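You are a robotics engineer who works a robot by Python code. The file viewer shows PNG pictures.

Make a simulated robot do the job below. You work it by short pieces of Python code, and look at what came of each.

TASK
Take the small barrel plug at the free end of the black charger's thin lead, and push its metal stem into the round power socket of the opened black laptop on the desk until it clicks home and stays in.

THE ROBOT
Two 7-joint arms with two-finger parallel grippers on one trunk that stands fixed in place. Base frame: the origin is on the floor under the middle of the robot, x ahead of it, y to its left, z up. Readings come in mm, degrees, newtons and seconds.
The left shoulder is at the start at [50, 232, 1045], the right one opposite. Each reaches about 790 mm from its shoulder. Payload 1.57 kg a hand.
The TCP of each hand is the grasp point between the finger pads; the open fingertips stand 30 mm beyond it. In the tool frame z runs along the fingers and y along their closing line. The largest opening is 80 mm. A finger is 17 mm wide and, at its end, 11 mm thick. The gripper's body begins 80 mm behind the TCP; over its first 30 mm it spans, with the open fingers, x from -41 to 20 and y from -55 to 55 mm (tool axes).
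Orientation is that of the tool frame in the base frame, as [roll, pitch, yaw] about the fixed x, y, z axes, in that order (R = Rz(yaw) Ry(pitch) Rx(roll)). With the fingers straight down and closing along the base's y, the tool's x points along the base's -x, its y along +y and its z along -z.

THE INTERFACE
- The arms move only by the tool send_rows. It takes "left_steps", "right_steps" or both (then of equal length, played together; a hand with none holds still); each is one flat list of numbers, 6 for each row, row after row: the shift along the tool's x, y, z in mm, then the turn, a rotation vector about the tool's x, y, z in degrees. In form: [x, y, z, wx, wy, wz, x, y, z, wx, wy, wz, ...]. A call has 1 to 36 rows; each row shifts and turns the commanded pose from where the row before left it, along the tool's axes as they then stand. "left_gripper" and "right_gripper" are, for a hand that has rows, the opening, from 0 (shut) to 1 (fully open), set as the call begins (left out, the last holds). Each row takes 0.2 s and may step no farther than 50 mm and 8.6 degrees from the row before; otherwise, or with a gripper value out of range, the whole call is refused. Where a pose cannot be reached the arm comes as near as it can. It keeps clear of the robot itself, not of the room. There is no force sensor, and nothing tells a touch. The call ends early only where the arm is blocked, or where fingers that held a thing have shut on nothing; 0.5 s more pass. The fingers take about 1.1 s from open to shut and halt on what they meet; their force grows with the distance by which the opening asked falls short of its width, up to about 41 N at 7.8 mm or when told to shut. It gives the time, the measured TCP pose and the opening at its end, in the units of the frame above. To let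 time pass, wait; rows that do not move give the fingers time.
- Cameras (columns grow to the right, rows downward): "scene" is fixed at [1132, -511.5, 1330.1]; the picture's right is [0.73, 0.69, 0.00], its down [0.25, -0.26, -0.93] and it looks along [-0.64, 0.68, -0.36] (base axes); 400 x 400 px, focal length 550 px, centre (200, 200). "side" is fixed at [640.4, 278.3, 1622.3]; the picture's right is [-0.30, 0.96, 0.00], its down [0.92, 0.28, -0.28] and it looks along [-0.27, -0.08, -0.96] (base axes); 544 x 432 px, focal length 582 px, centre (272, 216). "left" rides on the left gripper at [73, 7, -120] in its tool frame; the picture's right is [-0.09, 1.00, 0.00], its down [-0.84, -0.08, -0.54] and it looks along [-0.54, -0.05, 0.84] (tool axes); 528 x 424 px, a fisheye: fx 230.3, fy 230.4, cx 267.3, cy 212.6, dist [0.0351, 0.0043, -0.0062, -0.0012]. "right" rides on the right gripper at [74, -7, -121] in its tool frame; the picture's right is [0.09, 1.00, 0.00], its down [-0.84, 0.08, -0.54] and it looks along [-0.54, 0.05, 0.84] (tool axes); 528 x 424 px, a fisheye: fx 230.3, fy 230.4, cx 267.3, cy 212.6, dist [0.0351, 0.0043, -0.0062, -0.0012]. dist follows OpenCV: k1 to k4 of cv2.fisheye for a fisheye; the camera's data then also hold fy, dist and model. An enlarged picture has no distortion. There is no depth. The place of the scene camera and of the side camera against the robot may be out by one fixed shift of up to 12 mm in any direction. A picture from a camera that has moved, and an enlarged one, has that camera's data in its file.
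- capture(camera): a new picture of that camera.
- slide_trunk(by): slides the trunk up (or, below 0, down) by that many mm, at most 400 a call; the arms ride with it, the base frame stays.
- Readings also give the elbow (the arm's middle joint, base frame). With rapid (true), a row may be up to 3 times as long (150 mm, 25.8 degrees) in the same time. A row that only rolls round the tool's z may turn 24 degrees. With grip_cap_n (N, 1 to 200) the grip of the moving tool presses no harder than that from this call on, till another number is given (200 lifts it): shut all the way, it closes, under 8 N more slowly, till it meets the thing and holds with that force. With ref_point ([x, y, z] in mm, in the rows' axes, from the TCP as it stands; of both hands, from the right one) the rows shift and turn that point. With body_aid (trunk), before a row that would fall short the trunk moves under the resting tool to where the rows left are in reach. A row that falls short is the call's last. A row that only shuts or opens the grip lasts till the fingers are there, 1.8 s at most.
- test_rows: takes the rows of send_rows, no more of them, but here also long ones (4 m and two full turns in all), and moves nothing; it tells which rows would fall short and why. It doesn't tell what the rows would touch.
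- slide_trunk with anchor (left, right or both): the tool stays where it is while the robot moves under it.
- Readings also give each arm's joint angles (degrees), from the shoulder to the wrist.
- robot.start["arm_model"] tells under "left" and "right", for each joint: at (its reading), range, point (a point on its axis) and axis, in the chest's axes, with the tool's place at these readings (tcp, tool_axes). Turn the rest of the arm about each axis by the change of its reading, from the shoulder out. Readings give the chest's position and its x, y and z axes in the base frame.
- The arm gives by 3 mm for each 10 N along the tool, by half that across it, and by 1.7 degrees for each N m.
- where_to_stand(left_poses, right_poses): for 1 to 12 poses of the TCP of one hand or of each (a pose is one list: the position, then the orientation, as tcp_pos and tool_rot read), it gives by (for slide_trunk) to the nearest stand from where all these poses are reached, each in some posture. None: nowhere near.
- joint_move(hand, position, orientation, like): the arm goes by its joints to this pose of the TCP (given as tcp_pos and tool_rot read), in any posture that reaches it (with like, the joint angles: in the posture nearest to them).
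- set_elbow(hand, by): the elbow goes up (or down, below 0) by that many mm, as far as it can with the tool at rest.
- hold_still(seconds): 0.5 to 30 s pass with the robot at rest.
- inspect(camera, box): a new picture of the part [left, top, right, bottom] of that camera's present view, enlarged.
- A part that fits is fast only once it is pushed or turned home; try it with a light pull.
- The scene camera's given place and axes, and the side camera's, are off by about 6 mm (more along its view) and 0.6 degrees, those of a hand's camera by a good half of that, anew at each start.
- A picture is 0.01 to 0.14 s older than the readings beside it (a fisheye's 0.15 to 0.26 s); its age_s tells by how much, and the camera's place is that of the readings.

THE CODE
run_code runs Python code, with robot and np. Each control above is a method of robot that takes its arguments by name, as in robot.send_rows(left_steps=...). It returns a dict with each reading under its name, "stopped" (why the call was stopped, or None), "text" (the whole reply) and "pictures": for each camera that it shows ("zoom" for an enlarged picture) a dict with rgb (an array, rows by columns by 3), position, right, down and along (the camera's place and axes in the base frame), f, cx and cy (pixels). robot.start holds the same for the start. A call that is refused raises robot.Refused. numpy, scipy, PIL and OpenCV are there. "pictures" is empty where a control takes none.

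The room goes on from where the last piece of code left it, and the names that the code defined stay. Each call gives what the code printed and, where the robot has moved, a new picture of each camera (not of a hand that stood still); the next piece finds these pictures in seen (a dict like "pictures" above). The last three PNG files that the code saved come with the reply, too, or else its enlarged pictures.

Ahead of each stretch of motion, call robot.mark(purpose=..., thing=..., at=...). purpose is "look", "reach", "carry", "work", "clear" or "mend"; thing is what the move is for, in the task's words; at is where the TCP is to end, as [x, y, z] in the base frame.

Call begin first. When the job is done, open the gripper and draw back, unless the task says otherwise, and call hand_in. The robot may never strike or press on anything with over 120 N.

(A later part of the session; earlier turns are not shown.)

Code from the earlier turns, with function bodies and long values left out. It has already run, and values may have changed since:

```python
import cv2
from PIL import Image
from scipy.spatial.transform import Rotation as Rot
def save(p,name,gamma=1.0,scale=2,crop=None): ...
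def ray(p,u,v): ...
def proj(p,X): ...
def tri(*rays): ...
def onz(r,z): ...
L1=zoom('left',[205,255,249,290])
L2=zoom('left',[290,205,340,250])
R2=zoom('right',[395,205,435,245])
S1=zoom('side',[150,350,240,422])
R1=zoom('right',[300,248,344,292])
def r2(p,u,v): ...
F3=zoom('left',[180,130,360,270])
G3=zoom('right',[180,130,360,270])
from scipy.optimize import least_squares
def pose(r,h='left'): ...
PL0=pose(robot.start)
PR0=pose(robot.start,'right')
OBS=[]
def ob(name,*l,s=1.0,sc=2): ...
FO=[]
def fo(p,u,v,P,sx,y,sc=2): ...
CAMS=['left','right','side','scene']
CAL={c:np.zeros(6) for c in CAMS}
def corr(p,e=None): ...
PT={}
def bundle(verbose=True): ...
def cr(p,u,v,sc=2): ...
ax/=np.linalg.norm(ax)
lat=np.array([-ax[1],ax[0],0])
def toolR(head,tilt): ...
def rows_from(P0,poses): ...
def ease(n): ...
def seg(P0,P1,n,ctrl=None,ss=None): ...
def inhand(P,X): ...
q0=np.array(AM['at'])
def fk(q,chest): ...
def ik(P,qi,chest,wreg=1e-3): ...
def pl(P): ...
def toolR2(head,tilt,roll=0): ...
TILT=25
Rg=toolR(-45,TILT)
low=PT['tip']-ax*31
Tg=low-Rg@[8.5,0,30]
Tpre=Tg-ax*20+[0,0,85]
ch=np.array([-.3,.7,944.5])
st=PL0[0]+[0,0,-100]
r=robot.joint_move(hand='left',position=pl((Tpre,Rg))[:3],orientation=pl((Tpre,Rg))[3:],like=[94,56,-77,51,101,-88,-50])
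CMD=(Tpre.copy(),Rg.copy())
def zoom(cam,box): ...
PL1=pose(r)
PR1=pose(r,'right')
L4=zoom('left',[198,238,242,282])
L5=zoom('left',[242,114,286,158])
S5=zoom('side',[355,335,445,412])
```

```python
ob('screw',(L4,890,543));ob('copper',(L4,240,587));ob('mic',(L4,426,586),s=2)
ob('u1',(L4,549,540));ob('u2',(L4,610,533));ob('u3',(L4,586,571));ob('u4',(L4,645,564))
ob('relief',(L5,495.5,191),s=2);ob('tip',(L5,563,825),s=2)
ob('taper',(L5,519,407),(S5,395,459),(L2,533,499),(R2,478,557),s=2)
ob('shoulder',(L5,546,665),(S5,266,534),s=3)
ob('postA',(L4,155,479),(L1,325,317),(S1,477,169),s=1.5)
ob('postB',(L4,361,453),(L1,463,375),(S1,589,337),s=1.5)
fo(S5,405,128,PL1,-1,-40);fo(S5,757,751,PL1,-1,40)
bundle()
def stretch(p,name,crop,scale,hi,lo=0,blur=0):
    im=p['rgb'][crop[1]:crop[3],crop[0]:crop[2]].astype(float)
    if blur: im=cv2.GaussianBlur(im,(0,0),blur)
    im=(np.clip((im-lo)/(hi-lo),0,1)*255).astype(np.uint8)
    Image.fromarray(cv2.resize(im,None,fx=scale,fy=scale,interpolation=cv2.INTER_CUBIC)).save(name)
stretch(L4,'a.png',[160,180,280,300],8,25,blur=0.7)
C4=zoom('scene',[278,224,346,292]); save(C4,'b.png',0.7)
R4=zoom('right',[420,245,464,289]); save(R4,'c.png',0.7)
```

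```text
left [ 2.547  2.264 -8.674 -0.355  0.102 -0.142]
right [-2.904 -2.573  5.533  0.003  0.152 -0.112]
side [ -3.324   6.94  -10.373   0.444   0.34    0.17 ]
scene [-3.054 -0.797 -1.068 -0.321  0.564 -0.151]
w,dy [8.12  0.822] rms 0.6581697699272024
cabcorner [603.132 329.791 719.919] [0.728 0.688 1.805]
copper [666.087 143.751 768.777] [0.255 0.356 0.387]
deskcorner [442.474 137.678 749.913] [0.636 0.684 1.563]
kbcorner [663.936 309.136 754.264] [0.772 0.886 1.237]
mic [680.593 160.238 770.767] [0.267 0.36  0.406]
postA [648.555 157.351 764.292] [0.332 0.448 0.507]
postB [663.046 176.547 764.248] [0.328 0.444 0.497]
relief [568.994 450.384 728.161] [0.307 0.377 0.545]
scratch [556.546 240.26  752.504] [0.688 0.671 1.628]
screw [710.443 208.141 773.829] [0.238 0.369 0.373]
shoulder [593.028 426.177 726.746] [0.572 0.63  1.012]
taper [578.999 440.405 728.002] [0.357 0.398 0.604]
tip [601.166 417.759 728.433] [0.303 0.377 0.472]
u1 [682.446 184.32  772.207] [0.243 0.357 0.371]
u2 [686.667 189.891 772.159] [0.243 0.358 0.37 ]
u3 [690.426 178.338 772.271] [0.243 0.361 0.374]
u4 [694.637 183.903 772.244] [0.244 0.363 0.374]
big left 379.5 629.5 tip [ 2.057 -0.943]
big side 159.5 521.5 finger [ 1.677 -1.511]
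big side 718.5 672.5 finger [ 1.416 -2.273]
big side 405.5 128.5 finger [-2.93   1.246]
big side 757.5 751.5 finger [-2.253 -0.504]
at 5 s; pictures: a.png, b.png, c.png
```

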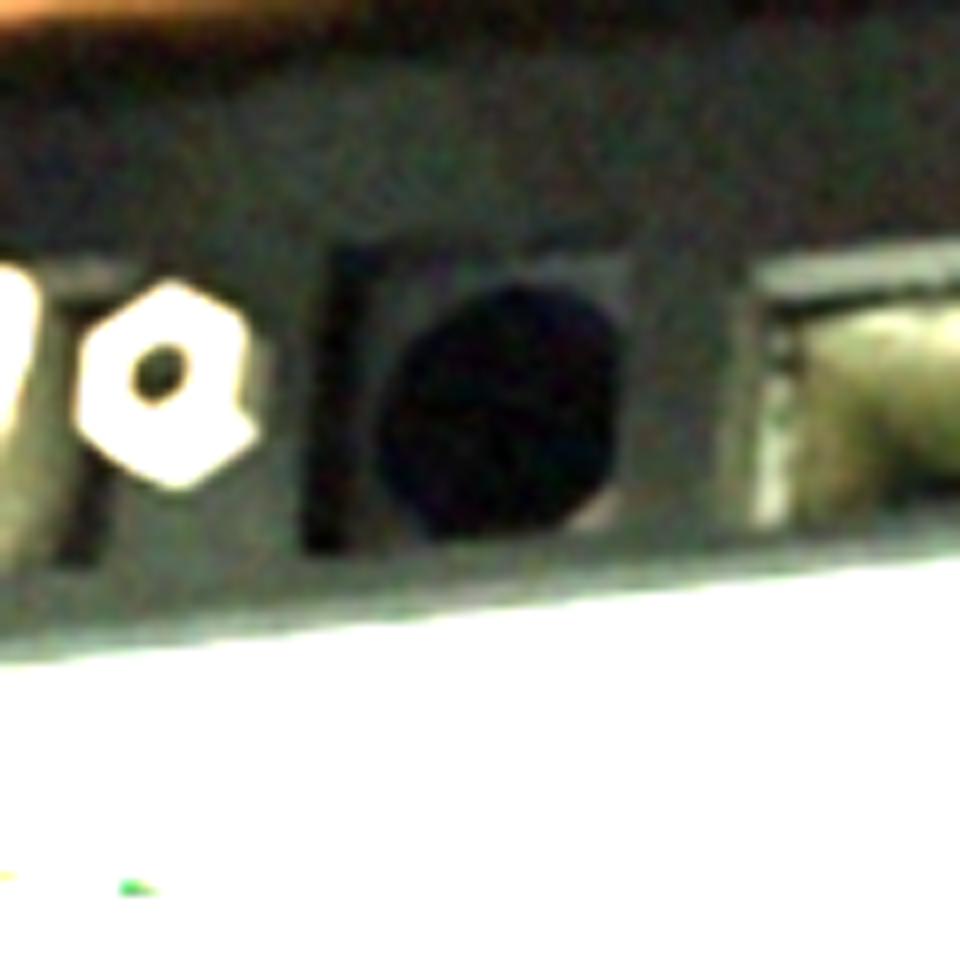

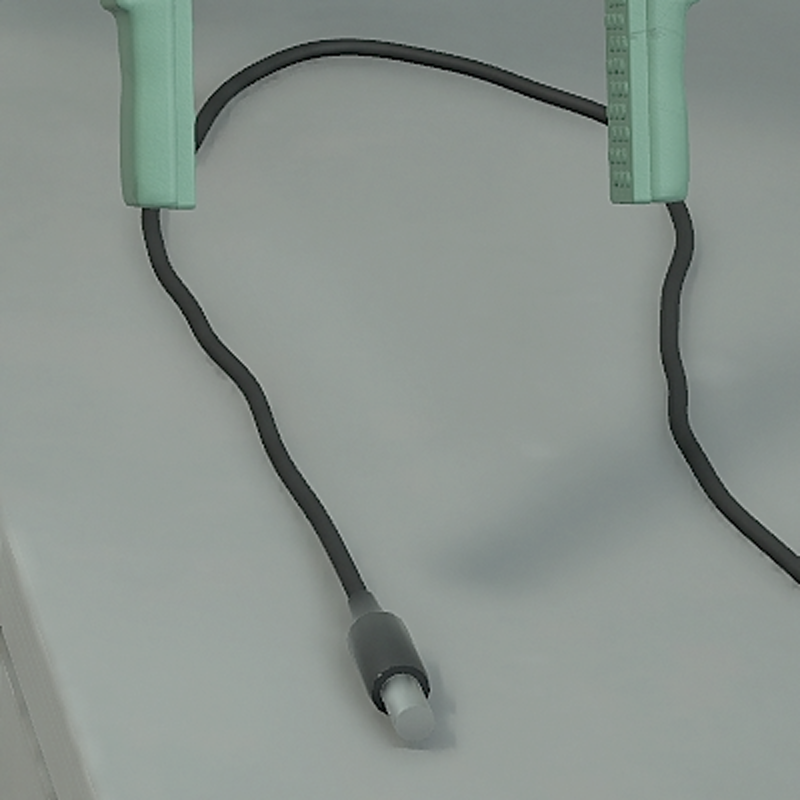

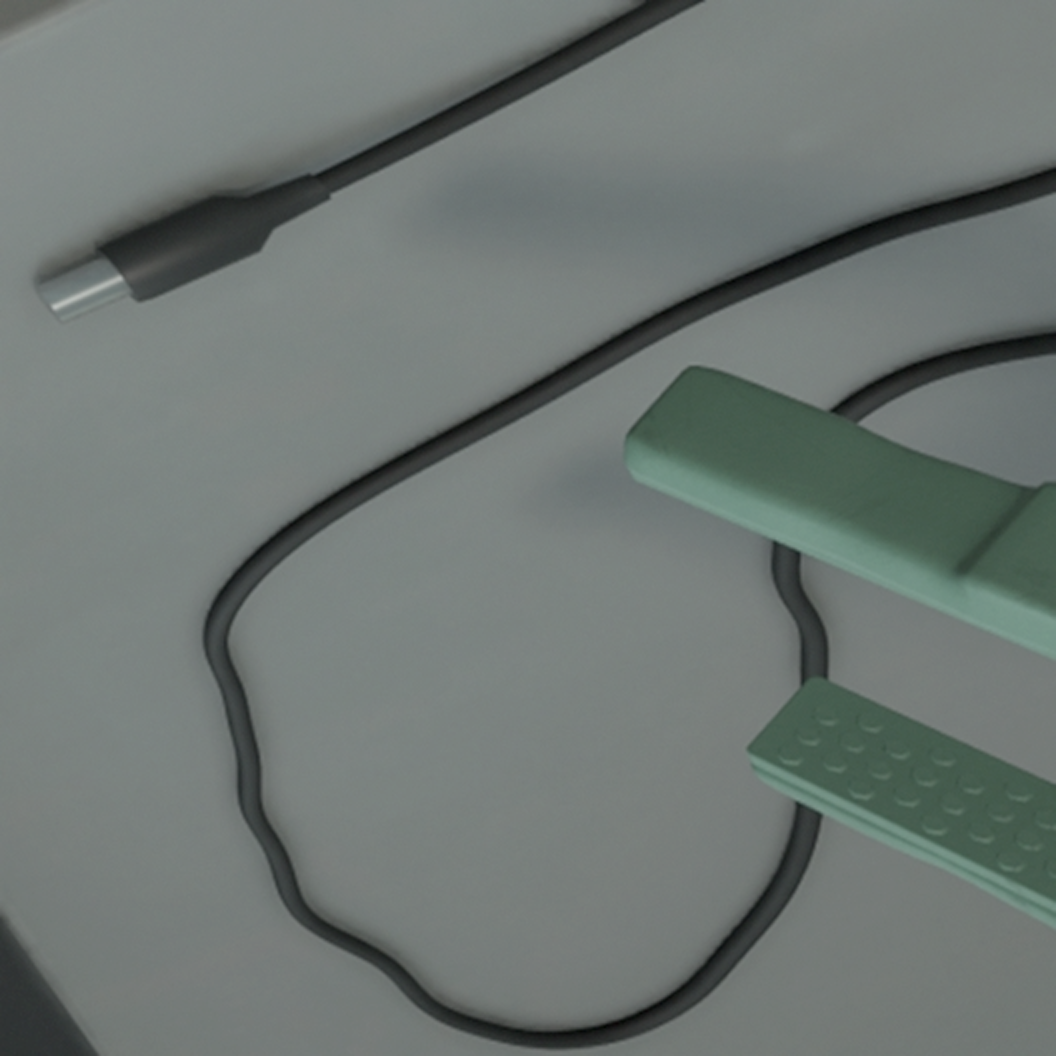

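```python
def camT(p):
    M=np.array([p['right'],p['down'],p['along']],float).T;U,_,Vt=np.linalg.svd(M);return np.array(p['position'],float),U@Vt
for P,p in ((PL0,L1),(PL1,L4),(CMD,L4),(PR0,R1),(PR1,R4)):
    c,M=camT(p);print(P[1].T@(c-P[0]),Rot.from_matrix(P[1].T@M).as_euler('xyz',degrees=True),c)
ST={'L0':PL0,'R0':PR0,'L1':PL1,'R1':PR1}
for p in (L1,L2,F3): p['st']='L0'
for p in (R1,R2,G3): p['st']='R0'
for p in (L4,L5): p['st']='L1'
R4['st']='R1'
fo(C4,195,209,PL1,-1,-40);fo(C4,632,203,PL1,-1,40);fo(C4,610,203,PL1,1,40)
fo(R4,748,750,PL1,-1,40);fo(R4,815,676,PL1,1,40)
ob('tip',(R4,51,306),s=1.5);ob('relief',(R4,322,185),s=1.5);ob('taper',(R4,236,222),s=2);ob('shoulder',(R4,119,273),s=2)
DS={}
def corr(p,e=None,d=None):
    if e is None: e=CAL[p['cam']]
    if d is None: d=DS.get(p.get('st'),np.zeros(6))
    c,M=camT(p)
    c=c+M@e[:3];M=M@Rot.from_rotvec(np.radians(e[3:])).as_matrix()
    c=c+d[:3];M=Rot.from_rotvec(np.radians(d[3:])).as_matrix()@M
    q=dict(p);q['position']=c;q['right'],q['down'],q['along']=M.T
    return q
```

```text
[  73.592    4.828 -120.   ] [-32.749   0.037  95.293] [ 212.3  339.4 1203.7]
[  72.325    4.674 -121.999] [-32.764  -0.     95.295] [483.5 545.2 916. ]
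[  72.324    6.274 -120.582] [-32.677  -0.151  95.386] [483.5 545.2 916. ]
[  73.987   -6.187 -121.84 ] [-32.75    0.053  84.775] [ 273.8   -7.1 1190.7]
[  73.978   -6.089 -120.97 ] [-32.638  -0.031  84.797] [ 273.7   -8.1 1090.8]
at 5 s; pictures: none, as the robot has not moved
```

```python
NOM={'left':(np.array([73,7,-120.]),Rot.from_euler('xyz',[-32.75,0,95.3],degrees=True).as_matrix()),'right':(np.array([74,-7,-121.]),Rot.from_euler('xyz',[-32.7,0,84.78],degrees=True).as_matrix())}
def pose_from_cam(p):
    c,M=camT(p);R=M@NOM[p['cam']][1].T;return c-R@NOM[p['cam']][0],R
STC={'L0':pose_from_cam(L1),'R0':pose_from_cam(R1),'L1':pose_from_cam(L4),'R1':pose_from_cam(R4)}
def rv(w): return Rot.from_rotvec(np.radians(w)).as_matrix()
def stp(k,d=None):
    if d is None: d=DS.get(k,np.zeros(6))
    return ST[k][0]+d[:3],rv(d[3:])@ST[k][1]
def corr(p,e=None,d=None):
    if e is None: e=CAL[p['cam']]
    if 'st' in p:
        t,R=stp(p['st'],d);c=t+R@NOM[p['cam']][0];M=R@NOM[p['cam']][1]
    else: c,M=camT(p)
    q=dict(p);q['position']=c+M@e[:3];q['right'],q['down'],q['along']=(M@rv(e[3:])).T
    return q
def bundle(show=None):
    names=sorted({o[3] for o in OBS});sk=list(ST);n0=26+6*len(sk)
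    x0=[CAL[c] for c in CAMS]+[[8.2,0.8]]+[DS.get(k,np.zeros(6)) for k in sk]
    for n in names: x0.append(PT[n] if n in PT else tri(*[ray(corr(o[0]),o[1],o[2]) for o in OBS if o[3]==n])[0])
    x0=np.concatenate(x0);key={id(v):k for k,v in ST.items()}
    def res(x):
        E={c:x[6*i:6*i+6] for i,c in enumerate(CAMS)};w=x[24];dy=x[25]
        D={k:x[26+6*i:32+6*i] for i,k in enumerate(sk)};SP={k:stp(k,D[k]) for k in sk}
        P={n:x[n0+3*i:n0+3+3*i] for i,n in enumerate(names)}
        cache={}
        def cp(p):
            if id(p) not in cache: cache[id(p)]=corr(p,E[p['cam']],D.get(p.get('st')))
            return cache[id(p)]
        r=[]
        for p,u,v,n,s in OBS: r+=list((proj(cp(p),P[n])-[u,v])/s)
        for p,u,v,PP,sx,y in FO:
            t,R=SP[key[id(PP)]];X=t+R@[sx*w,y+np.sign(y)*dy,30]
            s=max(1,0.25*p['f']/np.linalg.norm(X-p['position']))
            r+=list((proj(cp(p),X)-[u,v])/s)
        for c in CAMS: r+=list(E[c]/(np.array([3,3,5,.4,.4,.4]) if c in('left','right') else np.array([7,7,10,.6,.6,.6])))
        r+=[(w-8.5)/.5,dy/.5];sg=np.array([.7,.7,.7,.08,.08,.08])
        for k in sk:
            r+=list(D[k]/sg)
            r+=list(np.r_[SP[k][0]-STC[k][0],np.degrees(Rot.from_matrix(SP[k][1]@STC[k][1].T).as_rotvec())]/sg)
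        return np.array(r)
    s=least_squares(res,x0,loss='soft_l1',f_scale=2,max_nfev=25);x=s.x
    for i,c in enumerate(CAMS): CAL[c]=x[6*i:6*i+6];print(c,CAL[c])
    for i,k in enumerate(sk): DS[k]=x[26+6*i:32+6*i];print(k,DS[k],stp(k)[0])
    sd=np.sqrt(np.diag(np.linalg.inv(s.jac.T@s.jac)))
    print('w,dy',x[24:26],'rms',np.sqrt(np.mean(s.fun**2)))
    for i,n in enumerate(names):
        PT[n]=x[n0+3*i:n0+3+3*i]
        if show is None or n in show: print(n,PT[n],sd[n0+3*i:n0+3+3*i])
    for o,r in zip(OBS+FO,s.fun[:2*(len(OBS)+len(FO))].reshape(-1,2)):
        if np.linalg.norm(r)>1.8: print('big',o[0]['cam'],o[1]*2,o[2]*2,o[3] if isinstance(o[3],str) else 'finger',r)
bundle();print('cmd',CMD[0])
for a,b in (('u1','u2'),('u3','u4'),('u1','u3'),('u2','u4'),('postA','postB'),('relief','tip')):
    d=PT[b]-PT[a];print(a,b,np.degrees(np.arctan2(d[1],d[0])),np.linalg.norm(d))
S6=zoom('side',[170,360,230,408]); stretch(S6,'a.png',[150,100,400,340],4,110)
S7=zoom('side',[120,280,240,432]); stretch(S7,'b.png',[0,0,544,432],2,110)
```

```text
left [ 0.275  2.571 -8.459 -0.156  0.212 -0.383]
right [-1.538 -1.725  5.082  0.071  0.022 -0.307]
side [ 1.953  2.492 -8.64   0.137 -0.084 -0.005]
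scene [ 4.269 -1.378 -4.3   -0.403  0.17   0.074]
L0 [ 0.309 -1.254 -0.354 -0.017 -0.02  -0.052] [ 286.209  333.446 1083.346]
R0 [-0.112  0.154  0.353  0.031 -0.024 -0.03 ] [ 347.888   -0.546 1069.353]
L1 [-1.336 -0.246  1.624 -0.006  0.015  0.073] [561.264 458.654 837.424]
R1 [-0.182  0.415  0.056 -0.003  0.034  0.003] [347.918  -1.385 970.156]
w,dy [8.067 0.736] rms 0.5323863193567331
cabcorner [603.063 329.271 717.714] [0.963 0.782 1.91 ]
copper [666.704 143.429 766.861] [0.686 0.518 0.749]
deskcorner [442.743 136.762 748.088] [0.809 0.721 1.61 ]
kbcorner [663.864 308.953 751.854] [0.992 0.968 1.386]
mic [681.164 159.986 768.811] [0.694 0.521 0.755]
postA [649.118 156.91  762.374] [0.708 0.579 0.818]
postB [663.547 176.203 762.275] [0.713 0.577 0.814]
relief [568.216 449.737 725.872] [0.64  0.576 0.658]
scratch [556.676 239.553 750.826] [0.886 0.748 1.721]
screw [710.916 208.085 771.682] [0.699 0.528 0.753]
shoulder [592.124 425.979 725.244] [0.718 0.638 0.785]
taper [578.256 439.803 725.775] [0.659 0.582 0.694]
tip [600.619 417.201 726.167] [0.652 0.562 0.665]
u1 [682.929 184.124 770.199] [0.681 0.514 0.737]
u2 [687.141 189.717 770.127] [0.684 0.515 0.738]
u3 [690.963 178.164 770.233] [0.691 0.52  0.749]
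u4 [695.163 183.75  770.184] [0.694 0.522 0.751]
big left 379.5 629.5 tip [ 1.787 -1.19 ]
cmd [561.447 458.38  837.281]
u1 u2 53.018031841544776 7.0018253277985965
u3 u4 53.06487192898228 6.989770682844292
u1 u3 -36.57309609901425 10.002757357976346
u2 u4 -36.64085264772439 9.997068213631508
postA postB 53.20647942531317 24.091311681571632
relief tip -45.11683922590501 45.920171535111564
at 5 s; pictures: a.png, b.png
```

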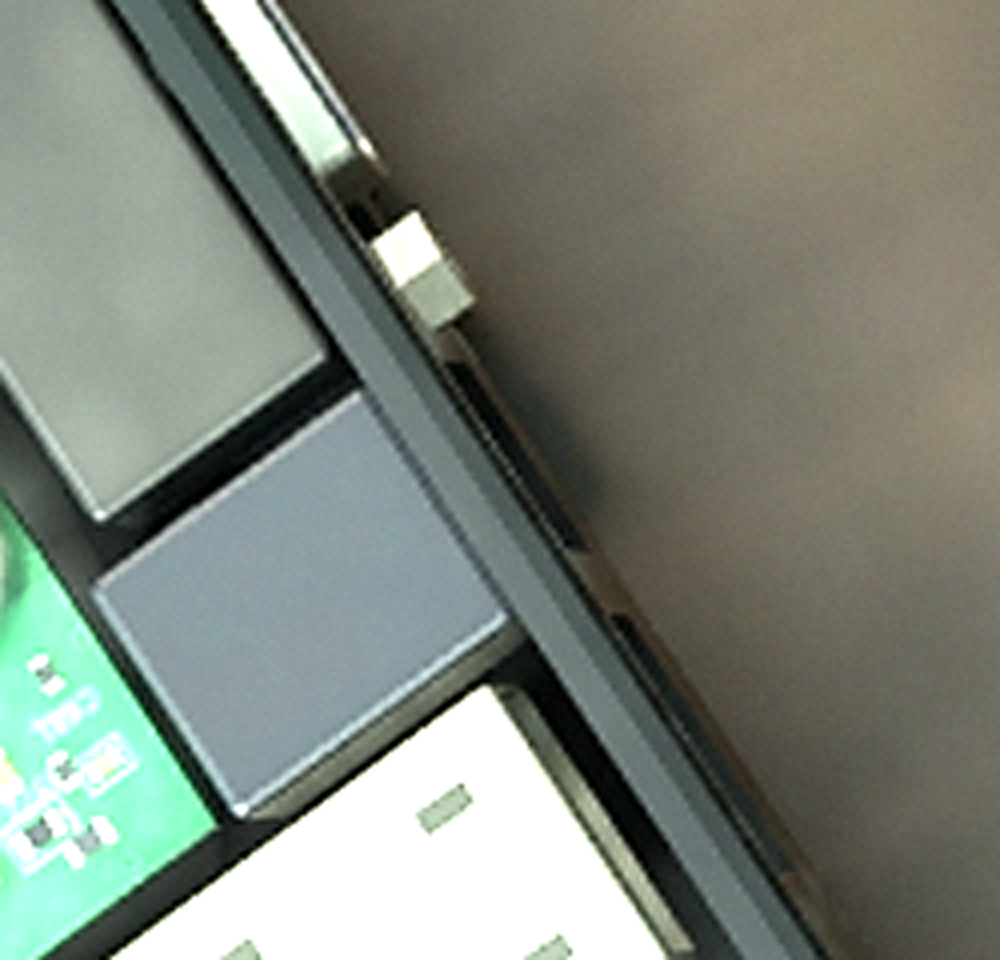

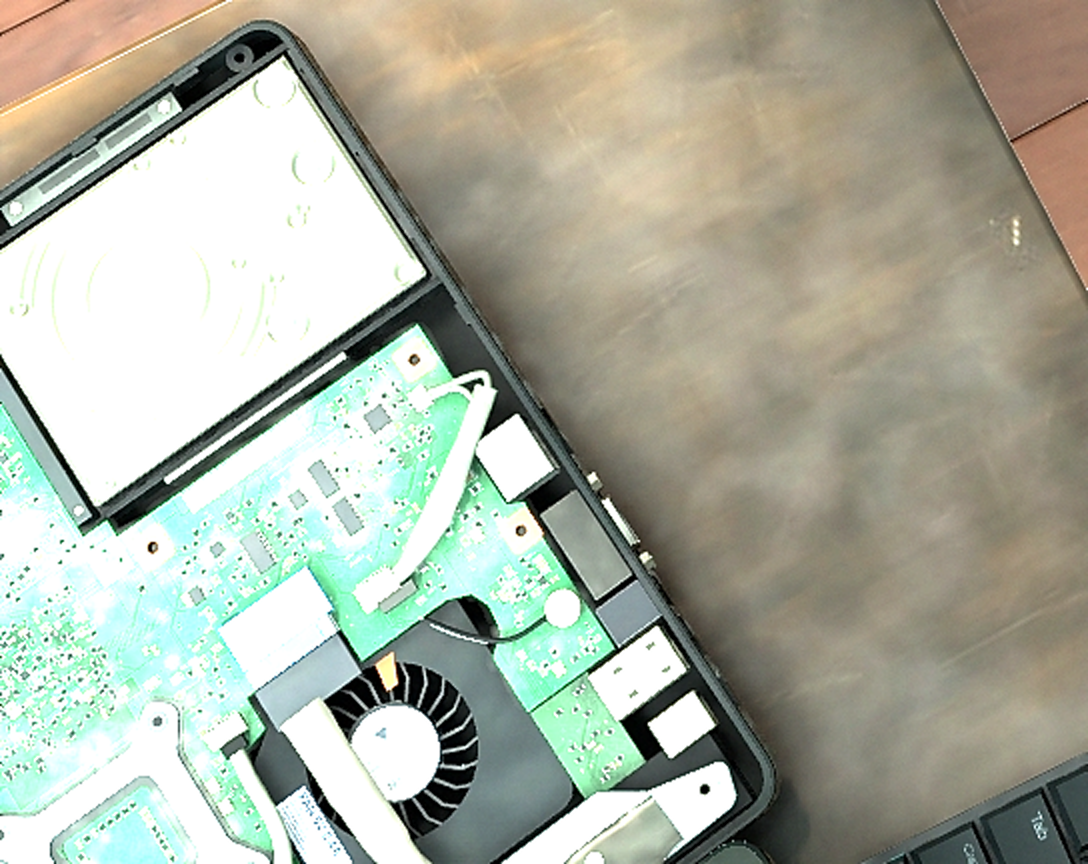

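```python
a=onz(cr(S7,296,42),770);b=onz(cr(S7,765,745),770);hd=np.degrees(np.arctan2(*(b-a)[[1,0]]));print(hd)
HS=-36.6
fS=np.array([np.cos(np.radians(HS)),np.sin(np.radians(HS)),0]);lS=np.array([-fS[1],fS[0],0]);BS=np.array([fS,lS,[0,0,1]])
def lap(X): return BS@(X-PT['postB'])
def crs(p,u,v,crop,sc): return ray(corr(p),crop[0]+(u+.5)/sc,crop[1]+(v+.5)/sc)
def onpl(r,X0,n): o,d=r;return o+d*((X0-o)@n)/(d@n)
for n,u,v,z in [('box',360,393,768),('box',507,617,768),('box',95,587,768),('box',241,815,768),('rimout',452,398,770),('rimout',577,583,770),('cutA',462,362,757),('cutB',585,550,757),('postroot',400,288,765),('postend',443,255,765)]:
    print(n,lap(onz(crs(S6,u,v,[150,100],4),z)))
for dep in (3,):
  for n,u,v in [('cut',330,250),('cut',630,228),('cut',303,555),('cut',612,525),('rim',460,600),('bottom',500,60)]:
    print(n,lap(onpl(crs(L4,u,v,[160,180],8),PT['postB']+fS*dep,fS)))
for dep in (4,5,6):
  for n,u,v in [('boreL',378,425),('boreB',520,284),('boreC',508,418)]:
    print(n,lap(onpl(crs(L4,u,v,[160,180],8),PT['postB']+fS*dep,fS)))
```

```text
53.27936415361434
box [5.035 2.85  5.725]
box [ 5.125 13.309  5.725]
box [17.597  2.771  5.725]
box [17.766 13.305  5.725]
rimout [2.021 5.314 7.725]
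rimout [ 1.987 14.014  7.725]
cutA [ 2.13   3.376 -5.275]
cutB [ 2.228 12.262 -5.275]
postroot [1.791 0.22  2.725]
postend [-0.297  0.184  2.725]
cut [ 3.     3.015 -4.448]
cut [ 3.    11.795 -4.016]
cut [3.    3.151 4.263]
cut [ 3.    12.074  4.458]
rim [3.    7.865 6.075]
bottom [ 3.     7.486 -9.406]
boreL [4.    4.46  0.368]
boreB [ 4.     8.232 -3.217]
boreC [4.    8.26  0.619]
boreL [ 5.     3.961 -0.058]
boreB [ 5.     7.743 -3.653]
boreC [5.    7.771 0.193]
boreL [ 6.     3.462 -0.484]
boreB [ 6.     7.254 -4.088]
boreC [ 6.     7.282 -0.232]
at 5 s; pictures: none, as the robot has not moved
```

```python
ax=(PT['tip']-PT['relief']);ax[2]=0;ax/=np.linalg.norm(ax)
Rg=toolR(-45.1,TILT);low=PT['tip']-ax*32.5;low[2]=721.1;Tg=low-Rg@[8.5,0,30]
def go(poses,**k):
    global CMD,r
    r=robot.send_rows(left_steps=rows_from(CMD,poses),**k);CMD=poses[-1]
    print('stopped',r['stopped'],'cmd',CMD[0],'read',r['left_tcp_pos'],r['left_tool_rot'],'open',r['left_opening'],'q',r['left_joint angles'],'t',r['clock'])
    return r
poses=seg(CMD,(Tg,Rg),9,ctrl=[Tg+[0,0,35]])
t=robot.test_rows(left_steps=rows_from(CMD,poses))['text'];print(t)
if 'short' not in t or 'no row' in t.lower():
    robot.mark(purpose='reach',thing='barrel plug of the charger',at=[float(x) for x in Tg])
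    go(poses,left_gripper=0.32)
    L8=zoom('left',[225,150,315,230]); save(L8,'a.png',0.7)
    C8=zoom('scene',[278,245,344,311]); save(C8,'b.png',0.7)
    R8=zoom('right',[410,235,454,279]); save(R8,'c.png',0.7)
```

```text
every row is in reach
stopped None cmd [574.174 443.753 751.881] read [573.7, 442.2, 751.7] [180.0, 24.9, 134.9] open 25.2 q [79.7, 55.6, -70.5, 52.6, 97.7, -79.0, -50.6] t 7.3
at 7 s; pictures: scene, left, side, a.png, b.png, c.png
```

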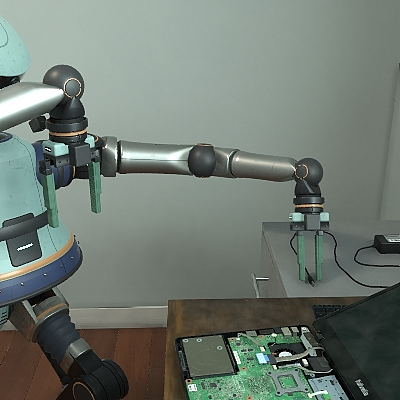

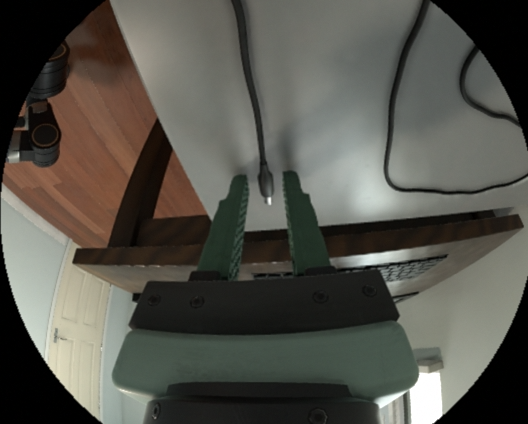

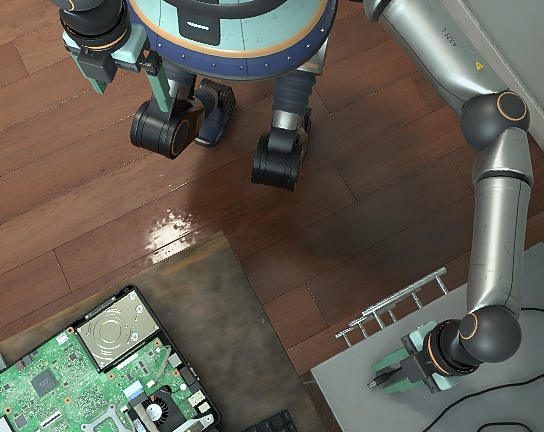

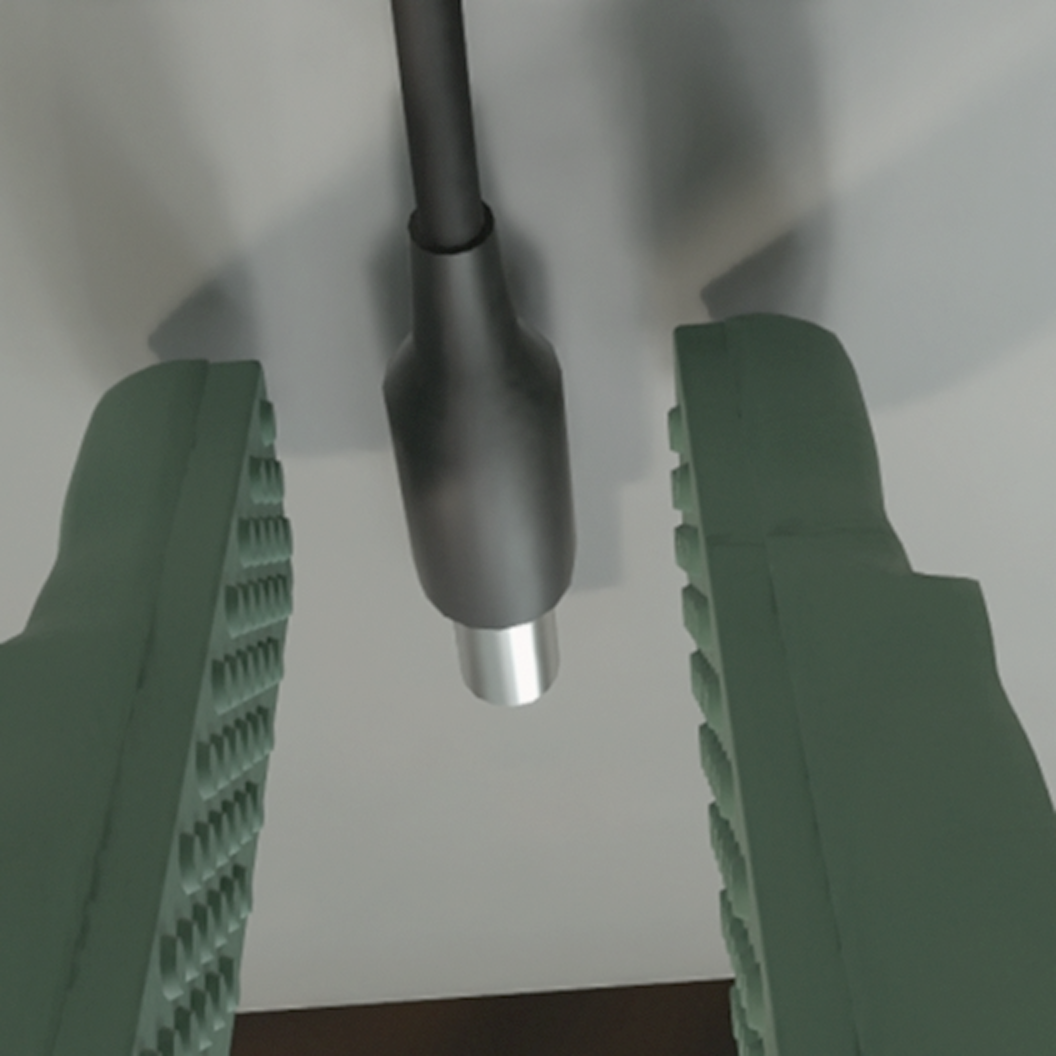

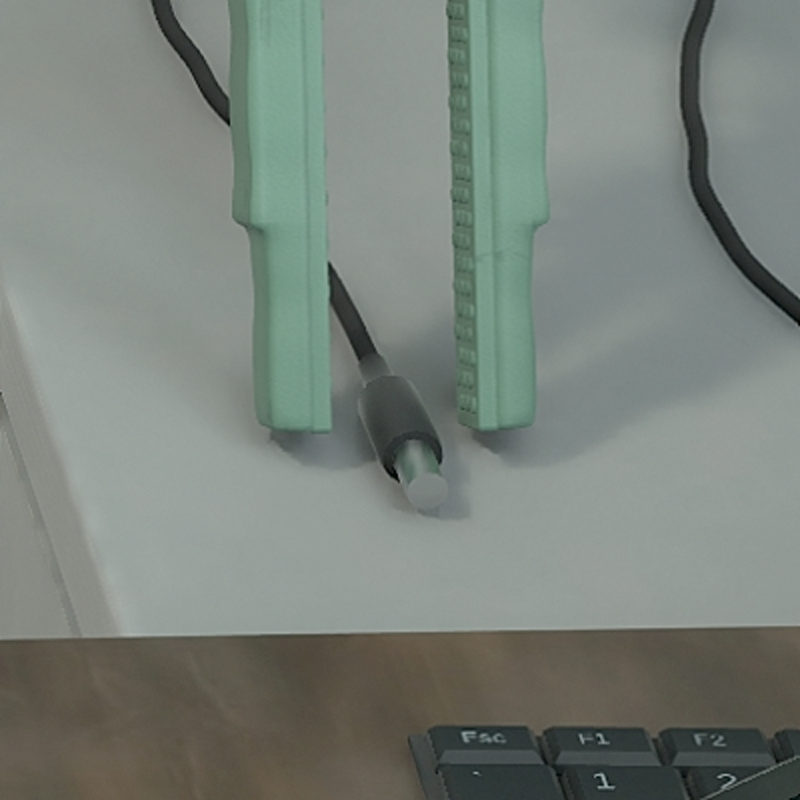

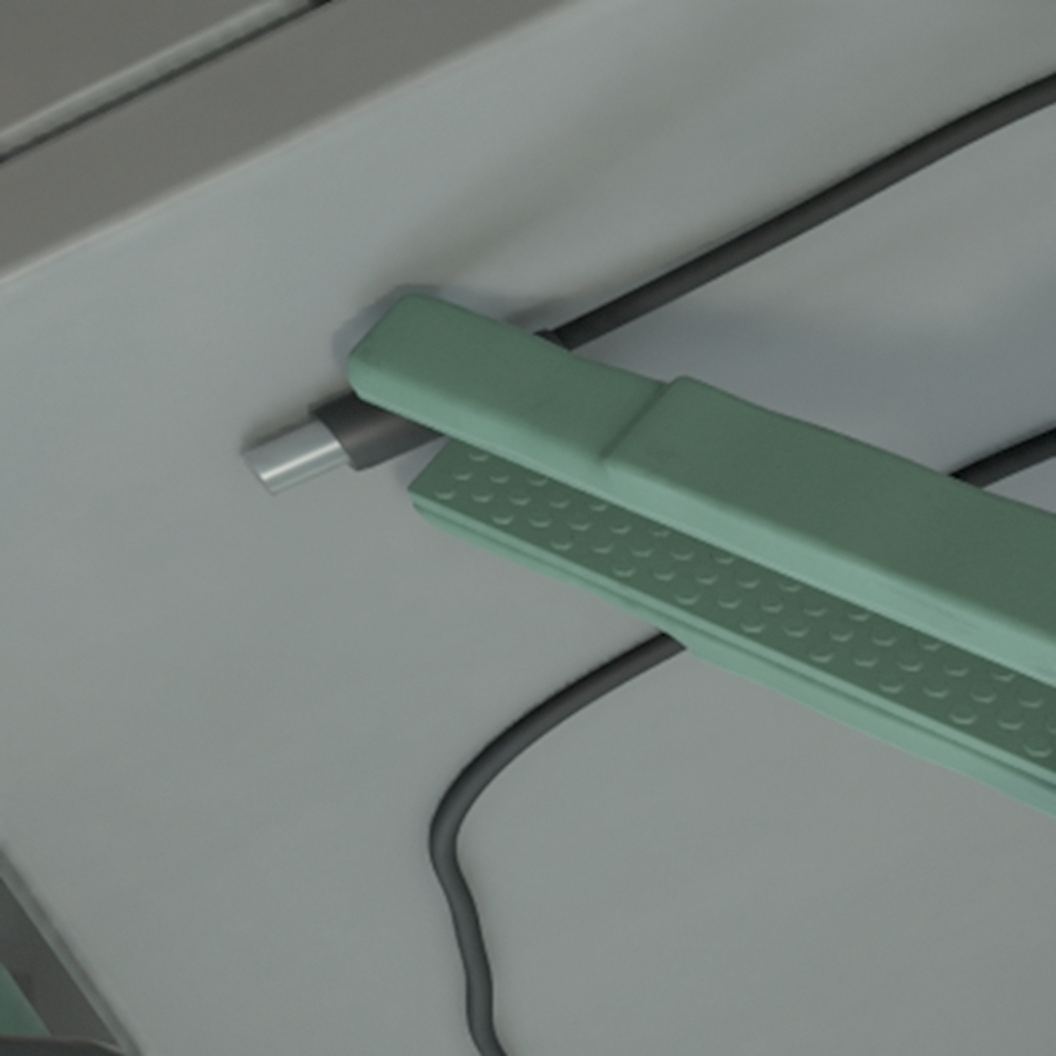

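```python
PL2=(CMD[0].copy(),CMD[1].copy());ST['L2']=PL2;STC['L2']=pose_from_cam(L8);L8['st']='L2'
print(pose_from_cam(L8)[0],r['right_tcp_pos'],R8['position'],r['chest position'])
PR2=pose(r,'right');ST['R2']=PR2;STC['R2']=pose_from_cam(R8);R8['st']='R2'
h=25.4/2
fo(L8,261,361,PL2,1,-h);fo(L8,675,326,PL2,1,h)
fo(C8,332,432,PL2,-1,-h);fo(C8,478,431,PL2,-1,h);fo(R8,407,489,PL2,-1,h)
ob('relief',(L8,451,225),(R8,559,340),s=2);ob('taper',(L8,473,380),s=2);ob('shoulder',(L8,497,562),(R8,332,441),s=3);ob('tip',(L8,510,667),(R8,258,475),(C8,427,490),s=2)
bundle(['tip','taper','relief','shoulder','postB'])
t,R=stp('L2')
for sx in (1,-1):
    X=t+R@[8.2*sx,0,30]-PT['tip'];print(-X@ax,X@lat,X[2])
```

```text
[572.643 440.865 752.018] [348.2, -1.8, 970.1] [ 273.8   -8.1 1090.8] [-0.3, -0.4, 947.4]
left [ 0.542  2.853 -8.606 -0.085  0.158 -0.464]
right [-1.466 -1.556  4.99   0.128  0.004 -0.356]
side [ 2.229  3.506 -8.365  0.225 -0.107 -0.015]
scene [ 4.076 -0.558 -3.971 -0.367  0.171  0.114]
L0 [ 0.272 -1.279 -0.443 -0.008 -0.009 -0.06 ] [ 286.172  333.421 1083.257]
R0 [-0.137  0.079  0.292  0.029 -0.031 -0.031] [ 347.863   -0.621 1069.292]
L1 [-1.72  -0.381  1.231 -0.028  0.026  0.084] [560.88  458.519 837.031]
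R1 [-0.18   0.32   0.089 -0.004  0.032 -0.002] [347.92   -1.48  970.189]
L2 [-0.208 -0.891  0.436 -0.015  0.005 -0.024] [573.965 442.862 752.318]
R2 [-0.15   0.474 -0.1   -0.014 -0.006 -0.002] [348.05   -1.326 970.   ]
w,dy [8.077 0.761] rms 0.5687994963562845
postB [663.143 176.068 761.929] [0.59  0.527 0.67 ]
relief [567.677 449.489 725.308] [0.468 0.474 0.463]
shoulder [591.679 425.651 724.764] [0.54  0.53  0.558]
taper [577.708 439.583 725.244] [0.491 0.487 0.504]
tip [600.137 417.01  725.598] [0.476 0.467 0.457]
big left 379.5 629.5 tip [ 1.791 -1.03 ]
31.535376650682643 -0.23927957358325094 -3.934810784715978
16.6727687406174 -0.27244536401780073 2.9979293699539085
at 7 s; pictures: none, as the robot has not moved
```

```python
go([(CMD[0]+[0,0,-1.3]-ax*0.7+lat*0.2,CMD[1])])
go([CMD],left_gripper=0.0)
L9=zoom('left',[225,150,315,230]); save(L9,'a.png',0.7)
C9=zoom('scene',[278,245,344,311]); save(C9,'b.png',0.7)
R9=zoom('right',[410,235,454,279]); save(R9,'c.png',0.7)
```

```text
stopped None cmd [573.821 444.39  750.581] read [573.4, 443.5, 751.7] [180.0, 24.9, 134.9] open 25.2 q [79.5, 55.7, -70.5, 52.7, 97.8, -78.9, -50.7] t 7.8
stopped None cmd [573.821 444.39  750.581] read [573.4, 443.5, 751.6] [180.0, 24.9, 134.9] open 10.0 q [79.5, 55.7, -70.5, 52.7, 97.8, -78.9, -50.7] t 8.6
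at 9 s; pictures: scene, left, side, a.png, b.png, c.png
```

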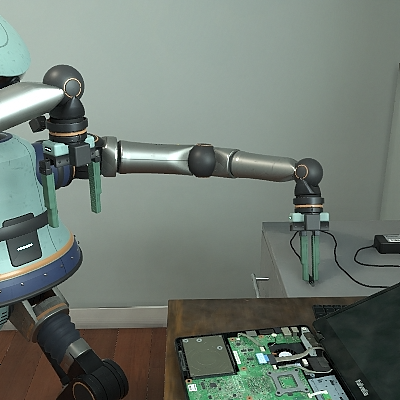

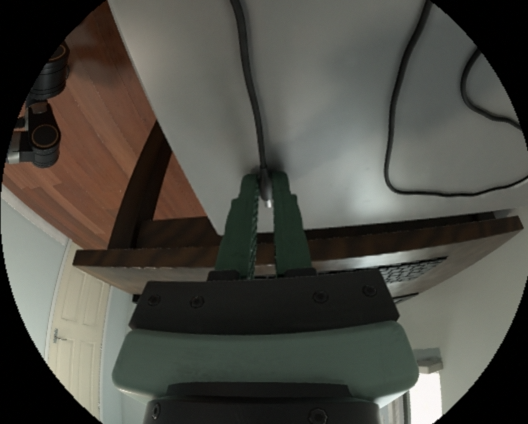

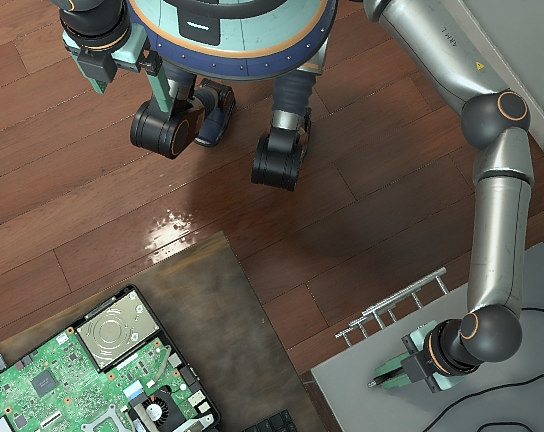

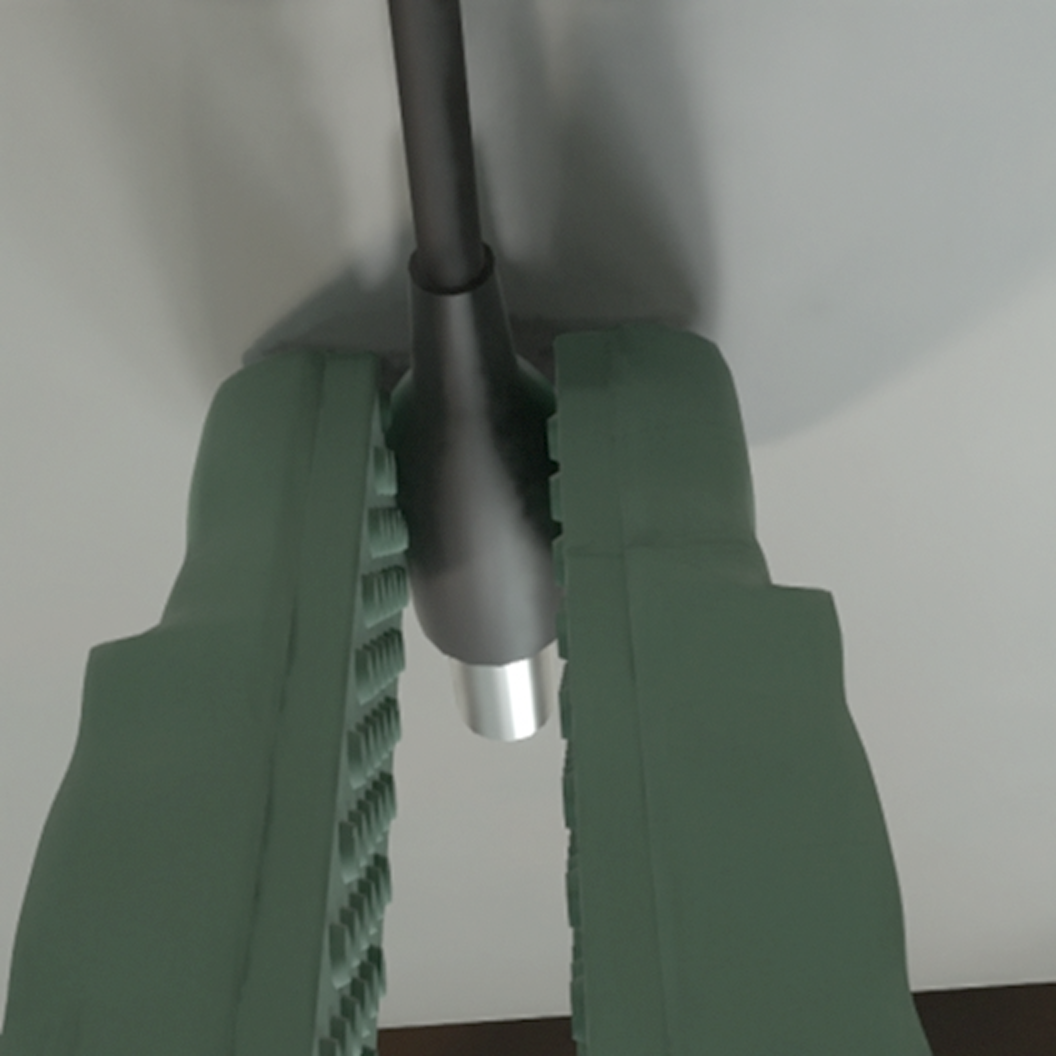

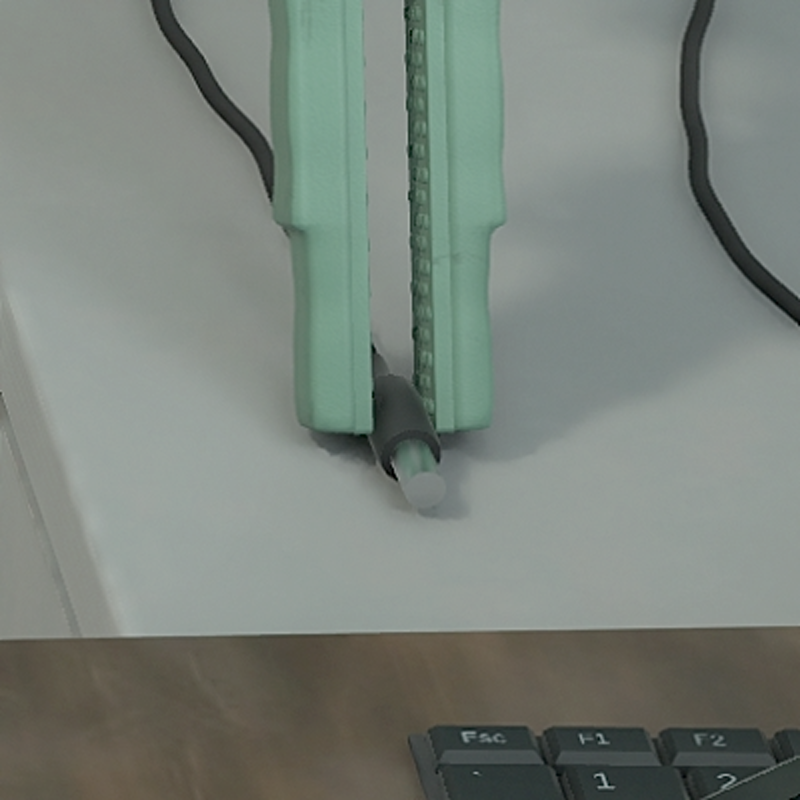

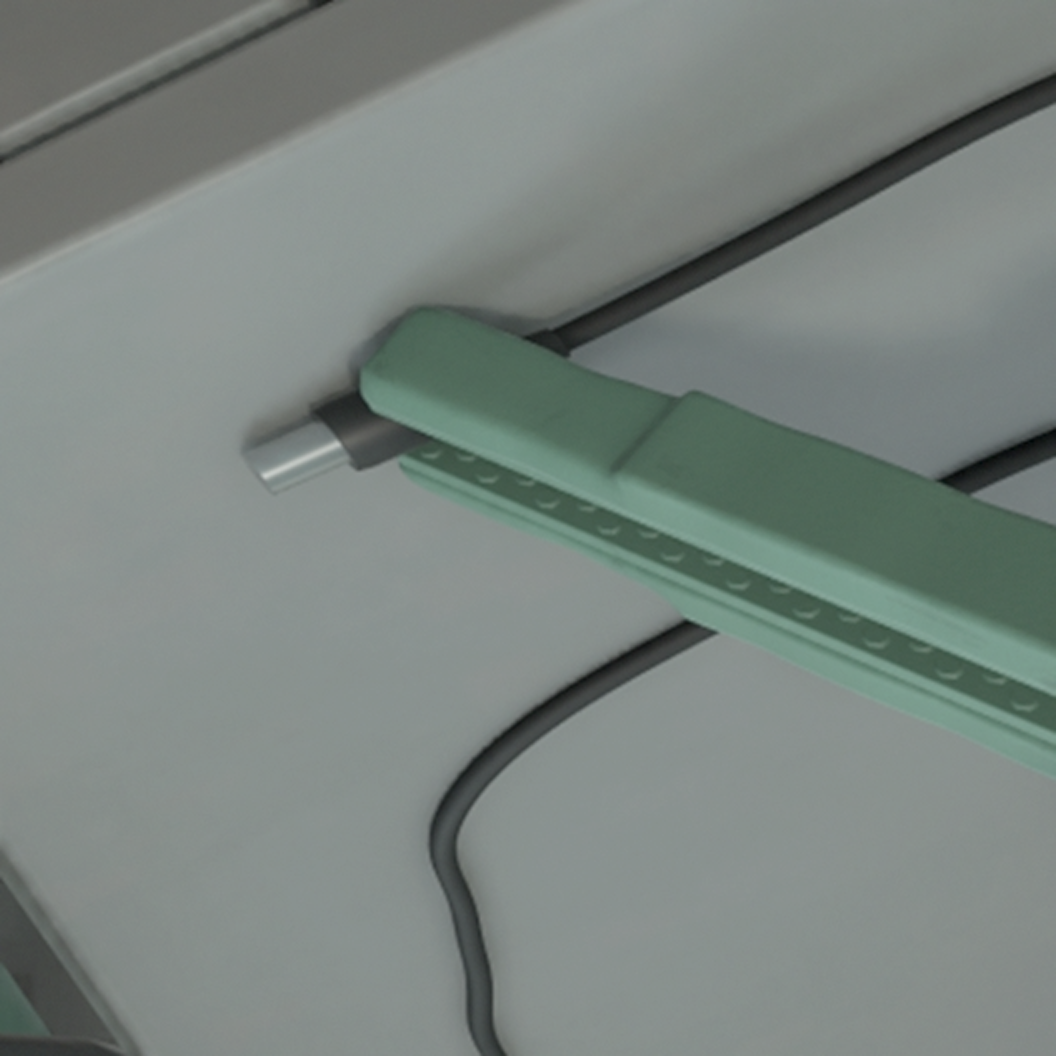

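```python
TRUE=(CMD[0]+DS['L2'][:3],CMD[1]);tipT=TRUE[1].T@(PT['tip']-TRUE[0]);tipT[1]=0;print(tipT)
SOCK=PT['postB']+fS*2.1+lS*8.0+[0,0,0.4]
Rs=toolR2(HS,TILT,7);Tp=SOCK-fS*7-Rs@tipT
poses=seg(CMD,(Tp,Rs),20,ctrl=[CMD[0]+[-5,0,105],Tp-fS*60+[0,0,55]])
for t,R in poses: print((t+R@tipT).round(),end=' ')
t=robot.test_rows(left_steps=rows_from(CMD,poses+[(Tp+fS*30,Rs)]))['text'];print(t)
if t.startswith('every'):
    robot.mark(purpose='carry',thing='barrel plug to the round power socket',at=[float(x) for x in Tp])
    go(poses)
    L10=zoom('left',[225,150,315,230]); save(L10,'a.png',0.6)
    S10=zoom('side',[160,345,250,417]); save(S10,'b.png',0.6)
    R10=zoom('right',[312,270,356,314]); save(R10,'c.png',0.6)
```

```text
[-23.232   0.     38.88 ]
[600. 418. 727.] [600. 418. 733.] [600. 416. 741.] [600. 413. 752.] [600. 407. 764.] [601. 396. 776.] [603. 382. 786.] [605. 363. 795.] [608. 340. 801.] [612. 315. 804.] [618. 289. 804.] [624. 265. 801.] [630. 243. 796.] [637. 224. 790.] [644. 210. 783.] [651. 199. 777.] [656. 192. 771.] [660. 188. 766.] [663. 186. 763.] [664. 185. 762.] every row is in reach
stopped None cmd [632.038 205.275 787.559] read [633.0, 206.8, 787.2] [172.2, 24.7, 140.1] open 10.0 q [87.9, 34.6, -79.5, 69.5, 79.3, -72.9, -3.4] t 13.0
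at 13 s; pictures: scene, left, side, a.png, b.png, c.png
```

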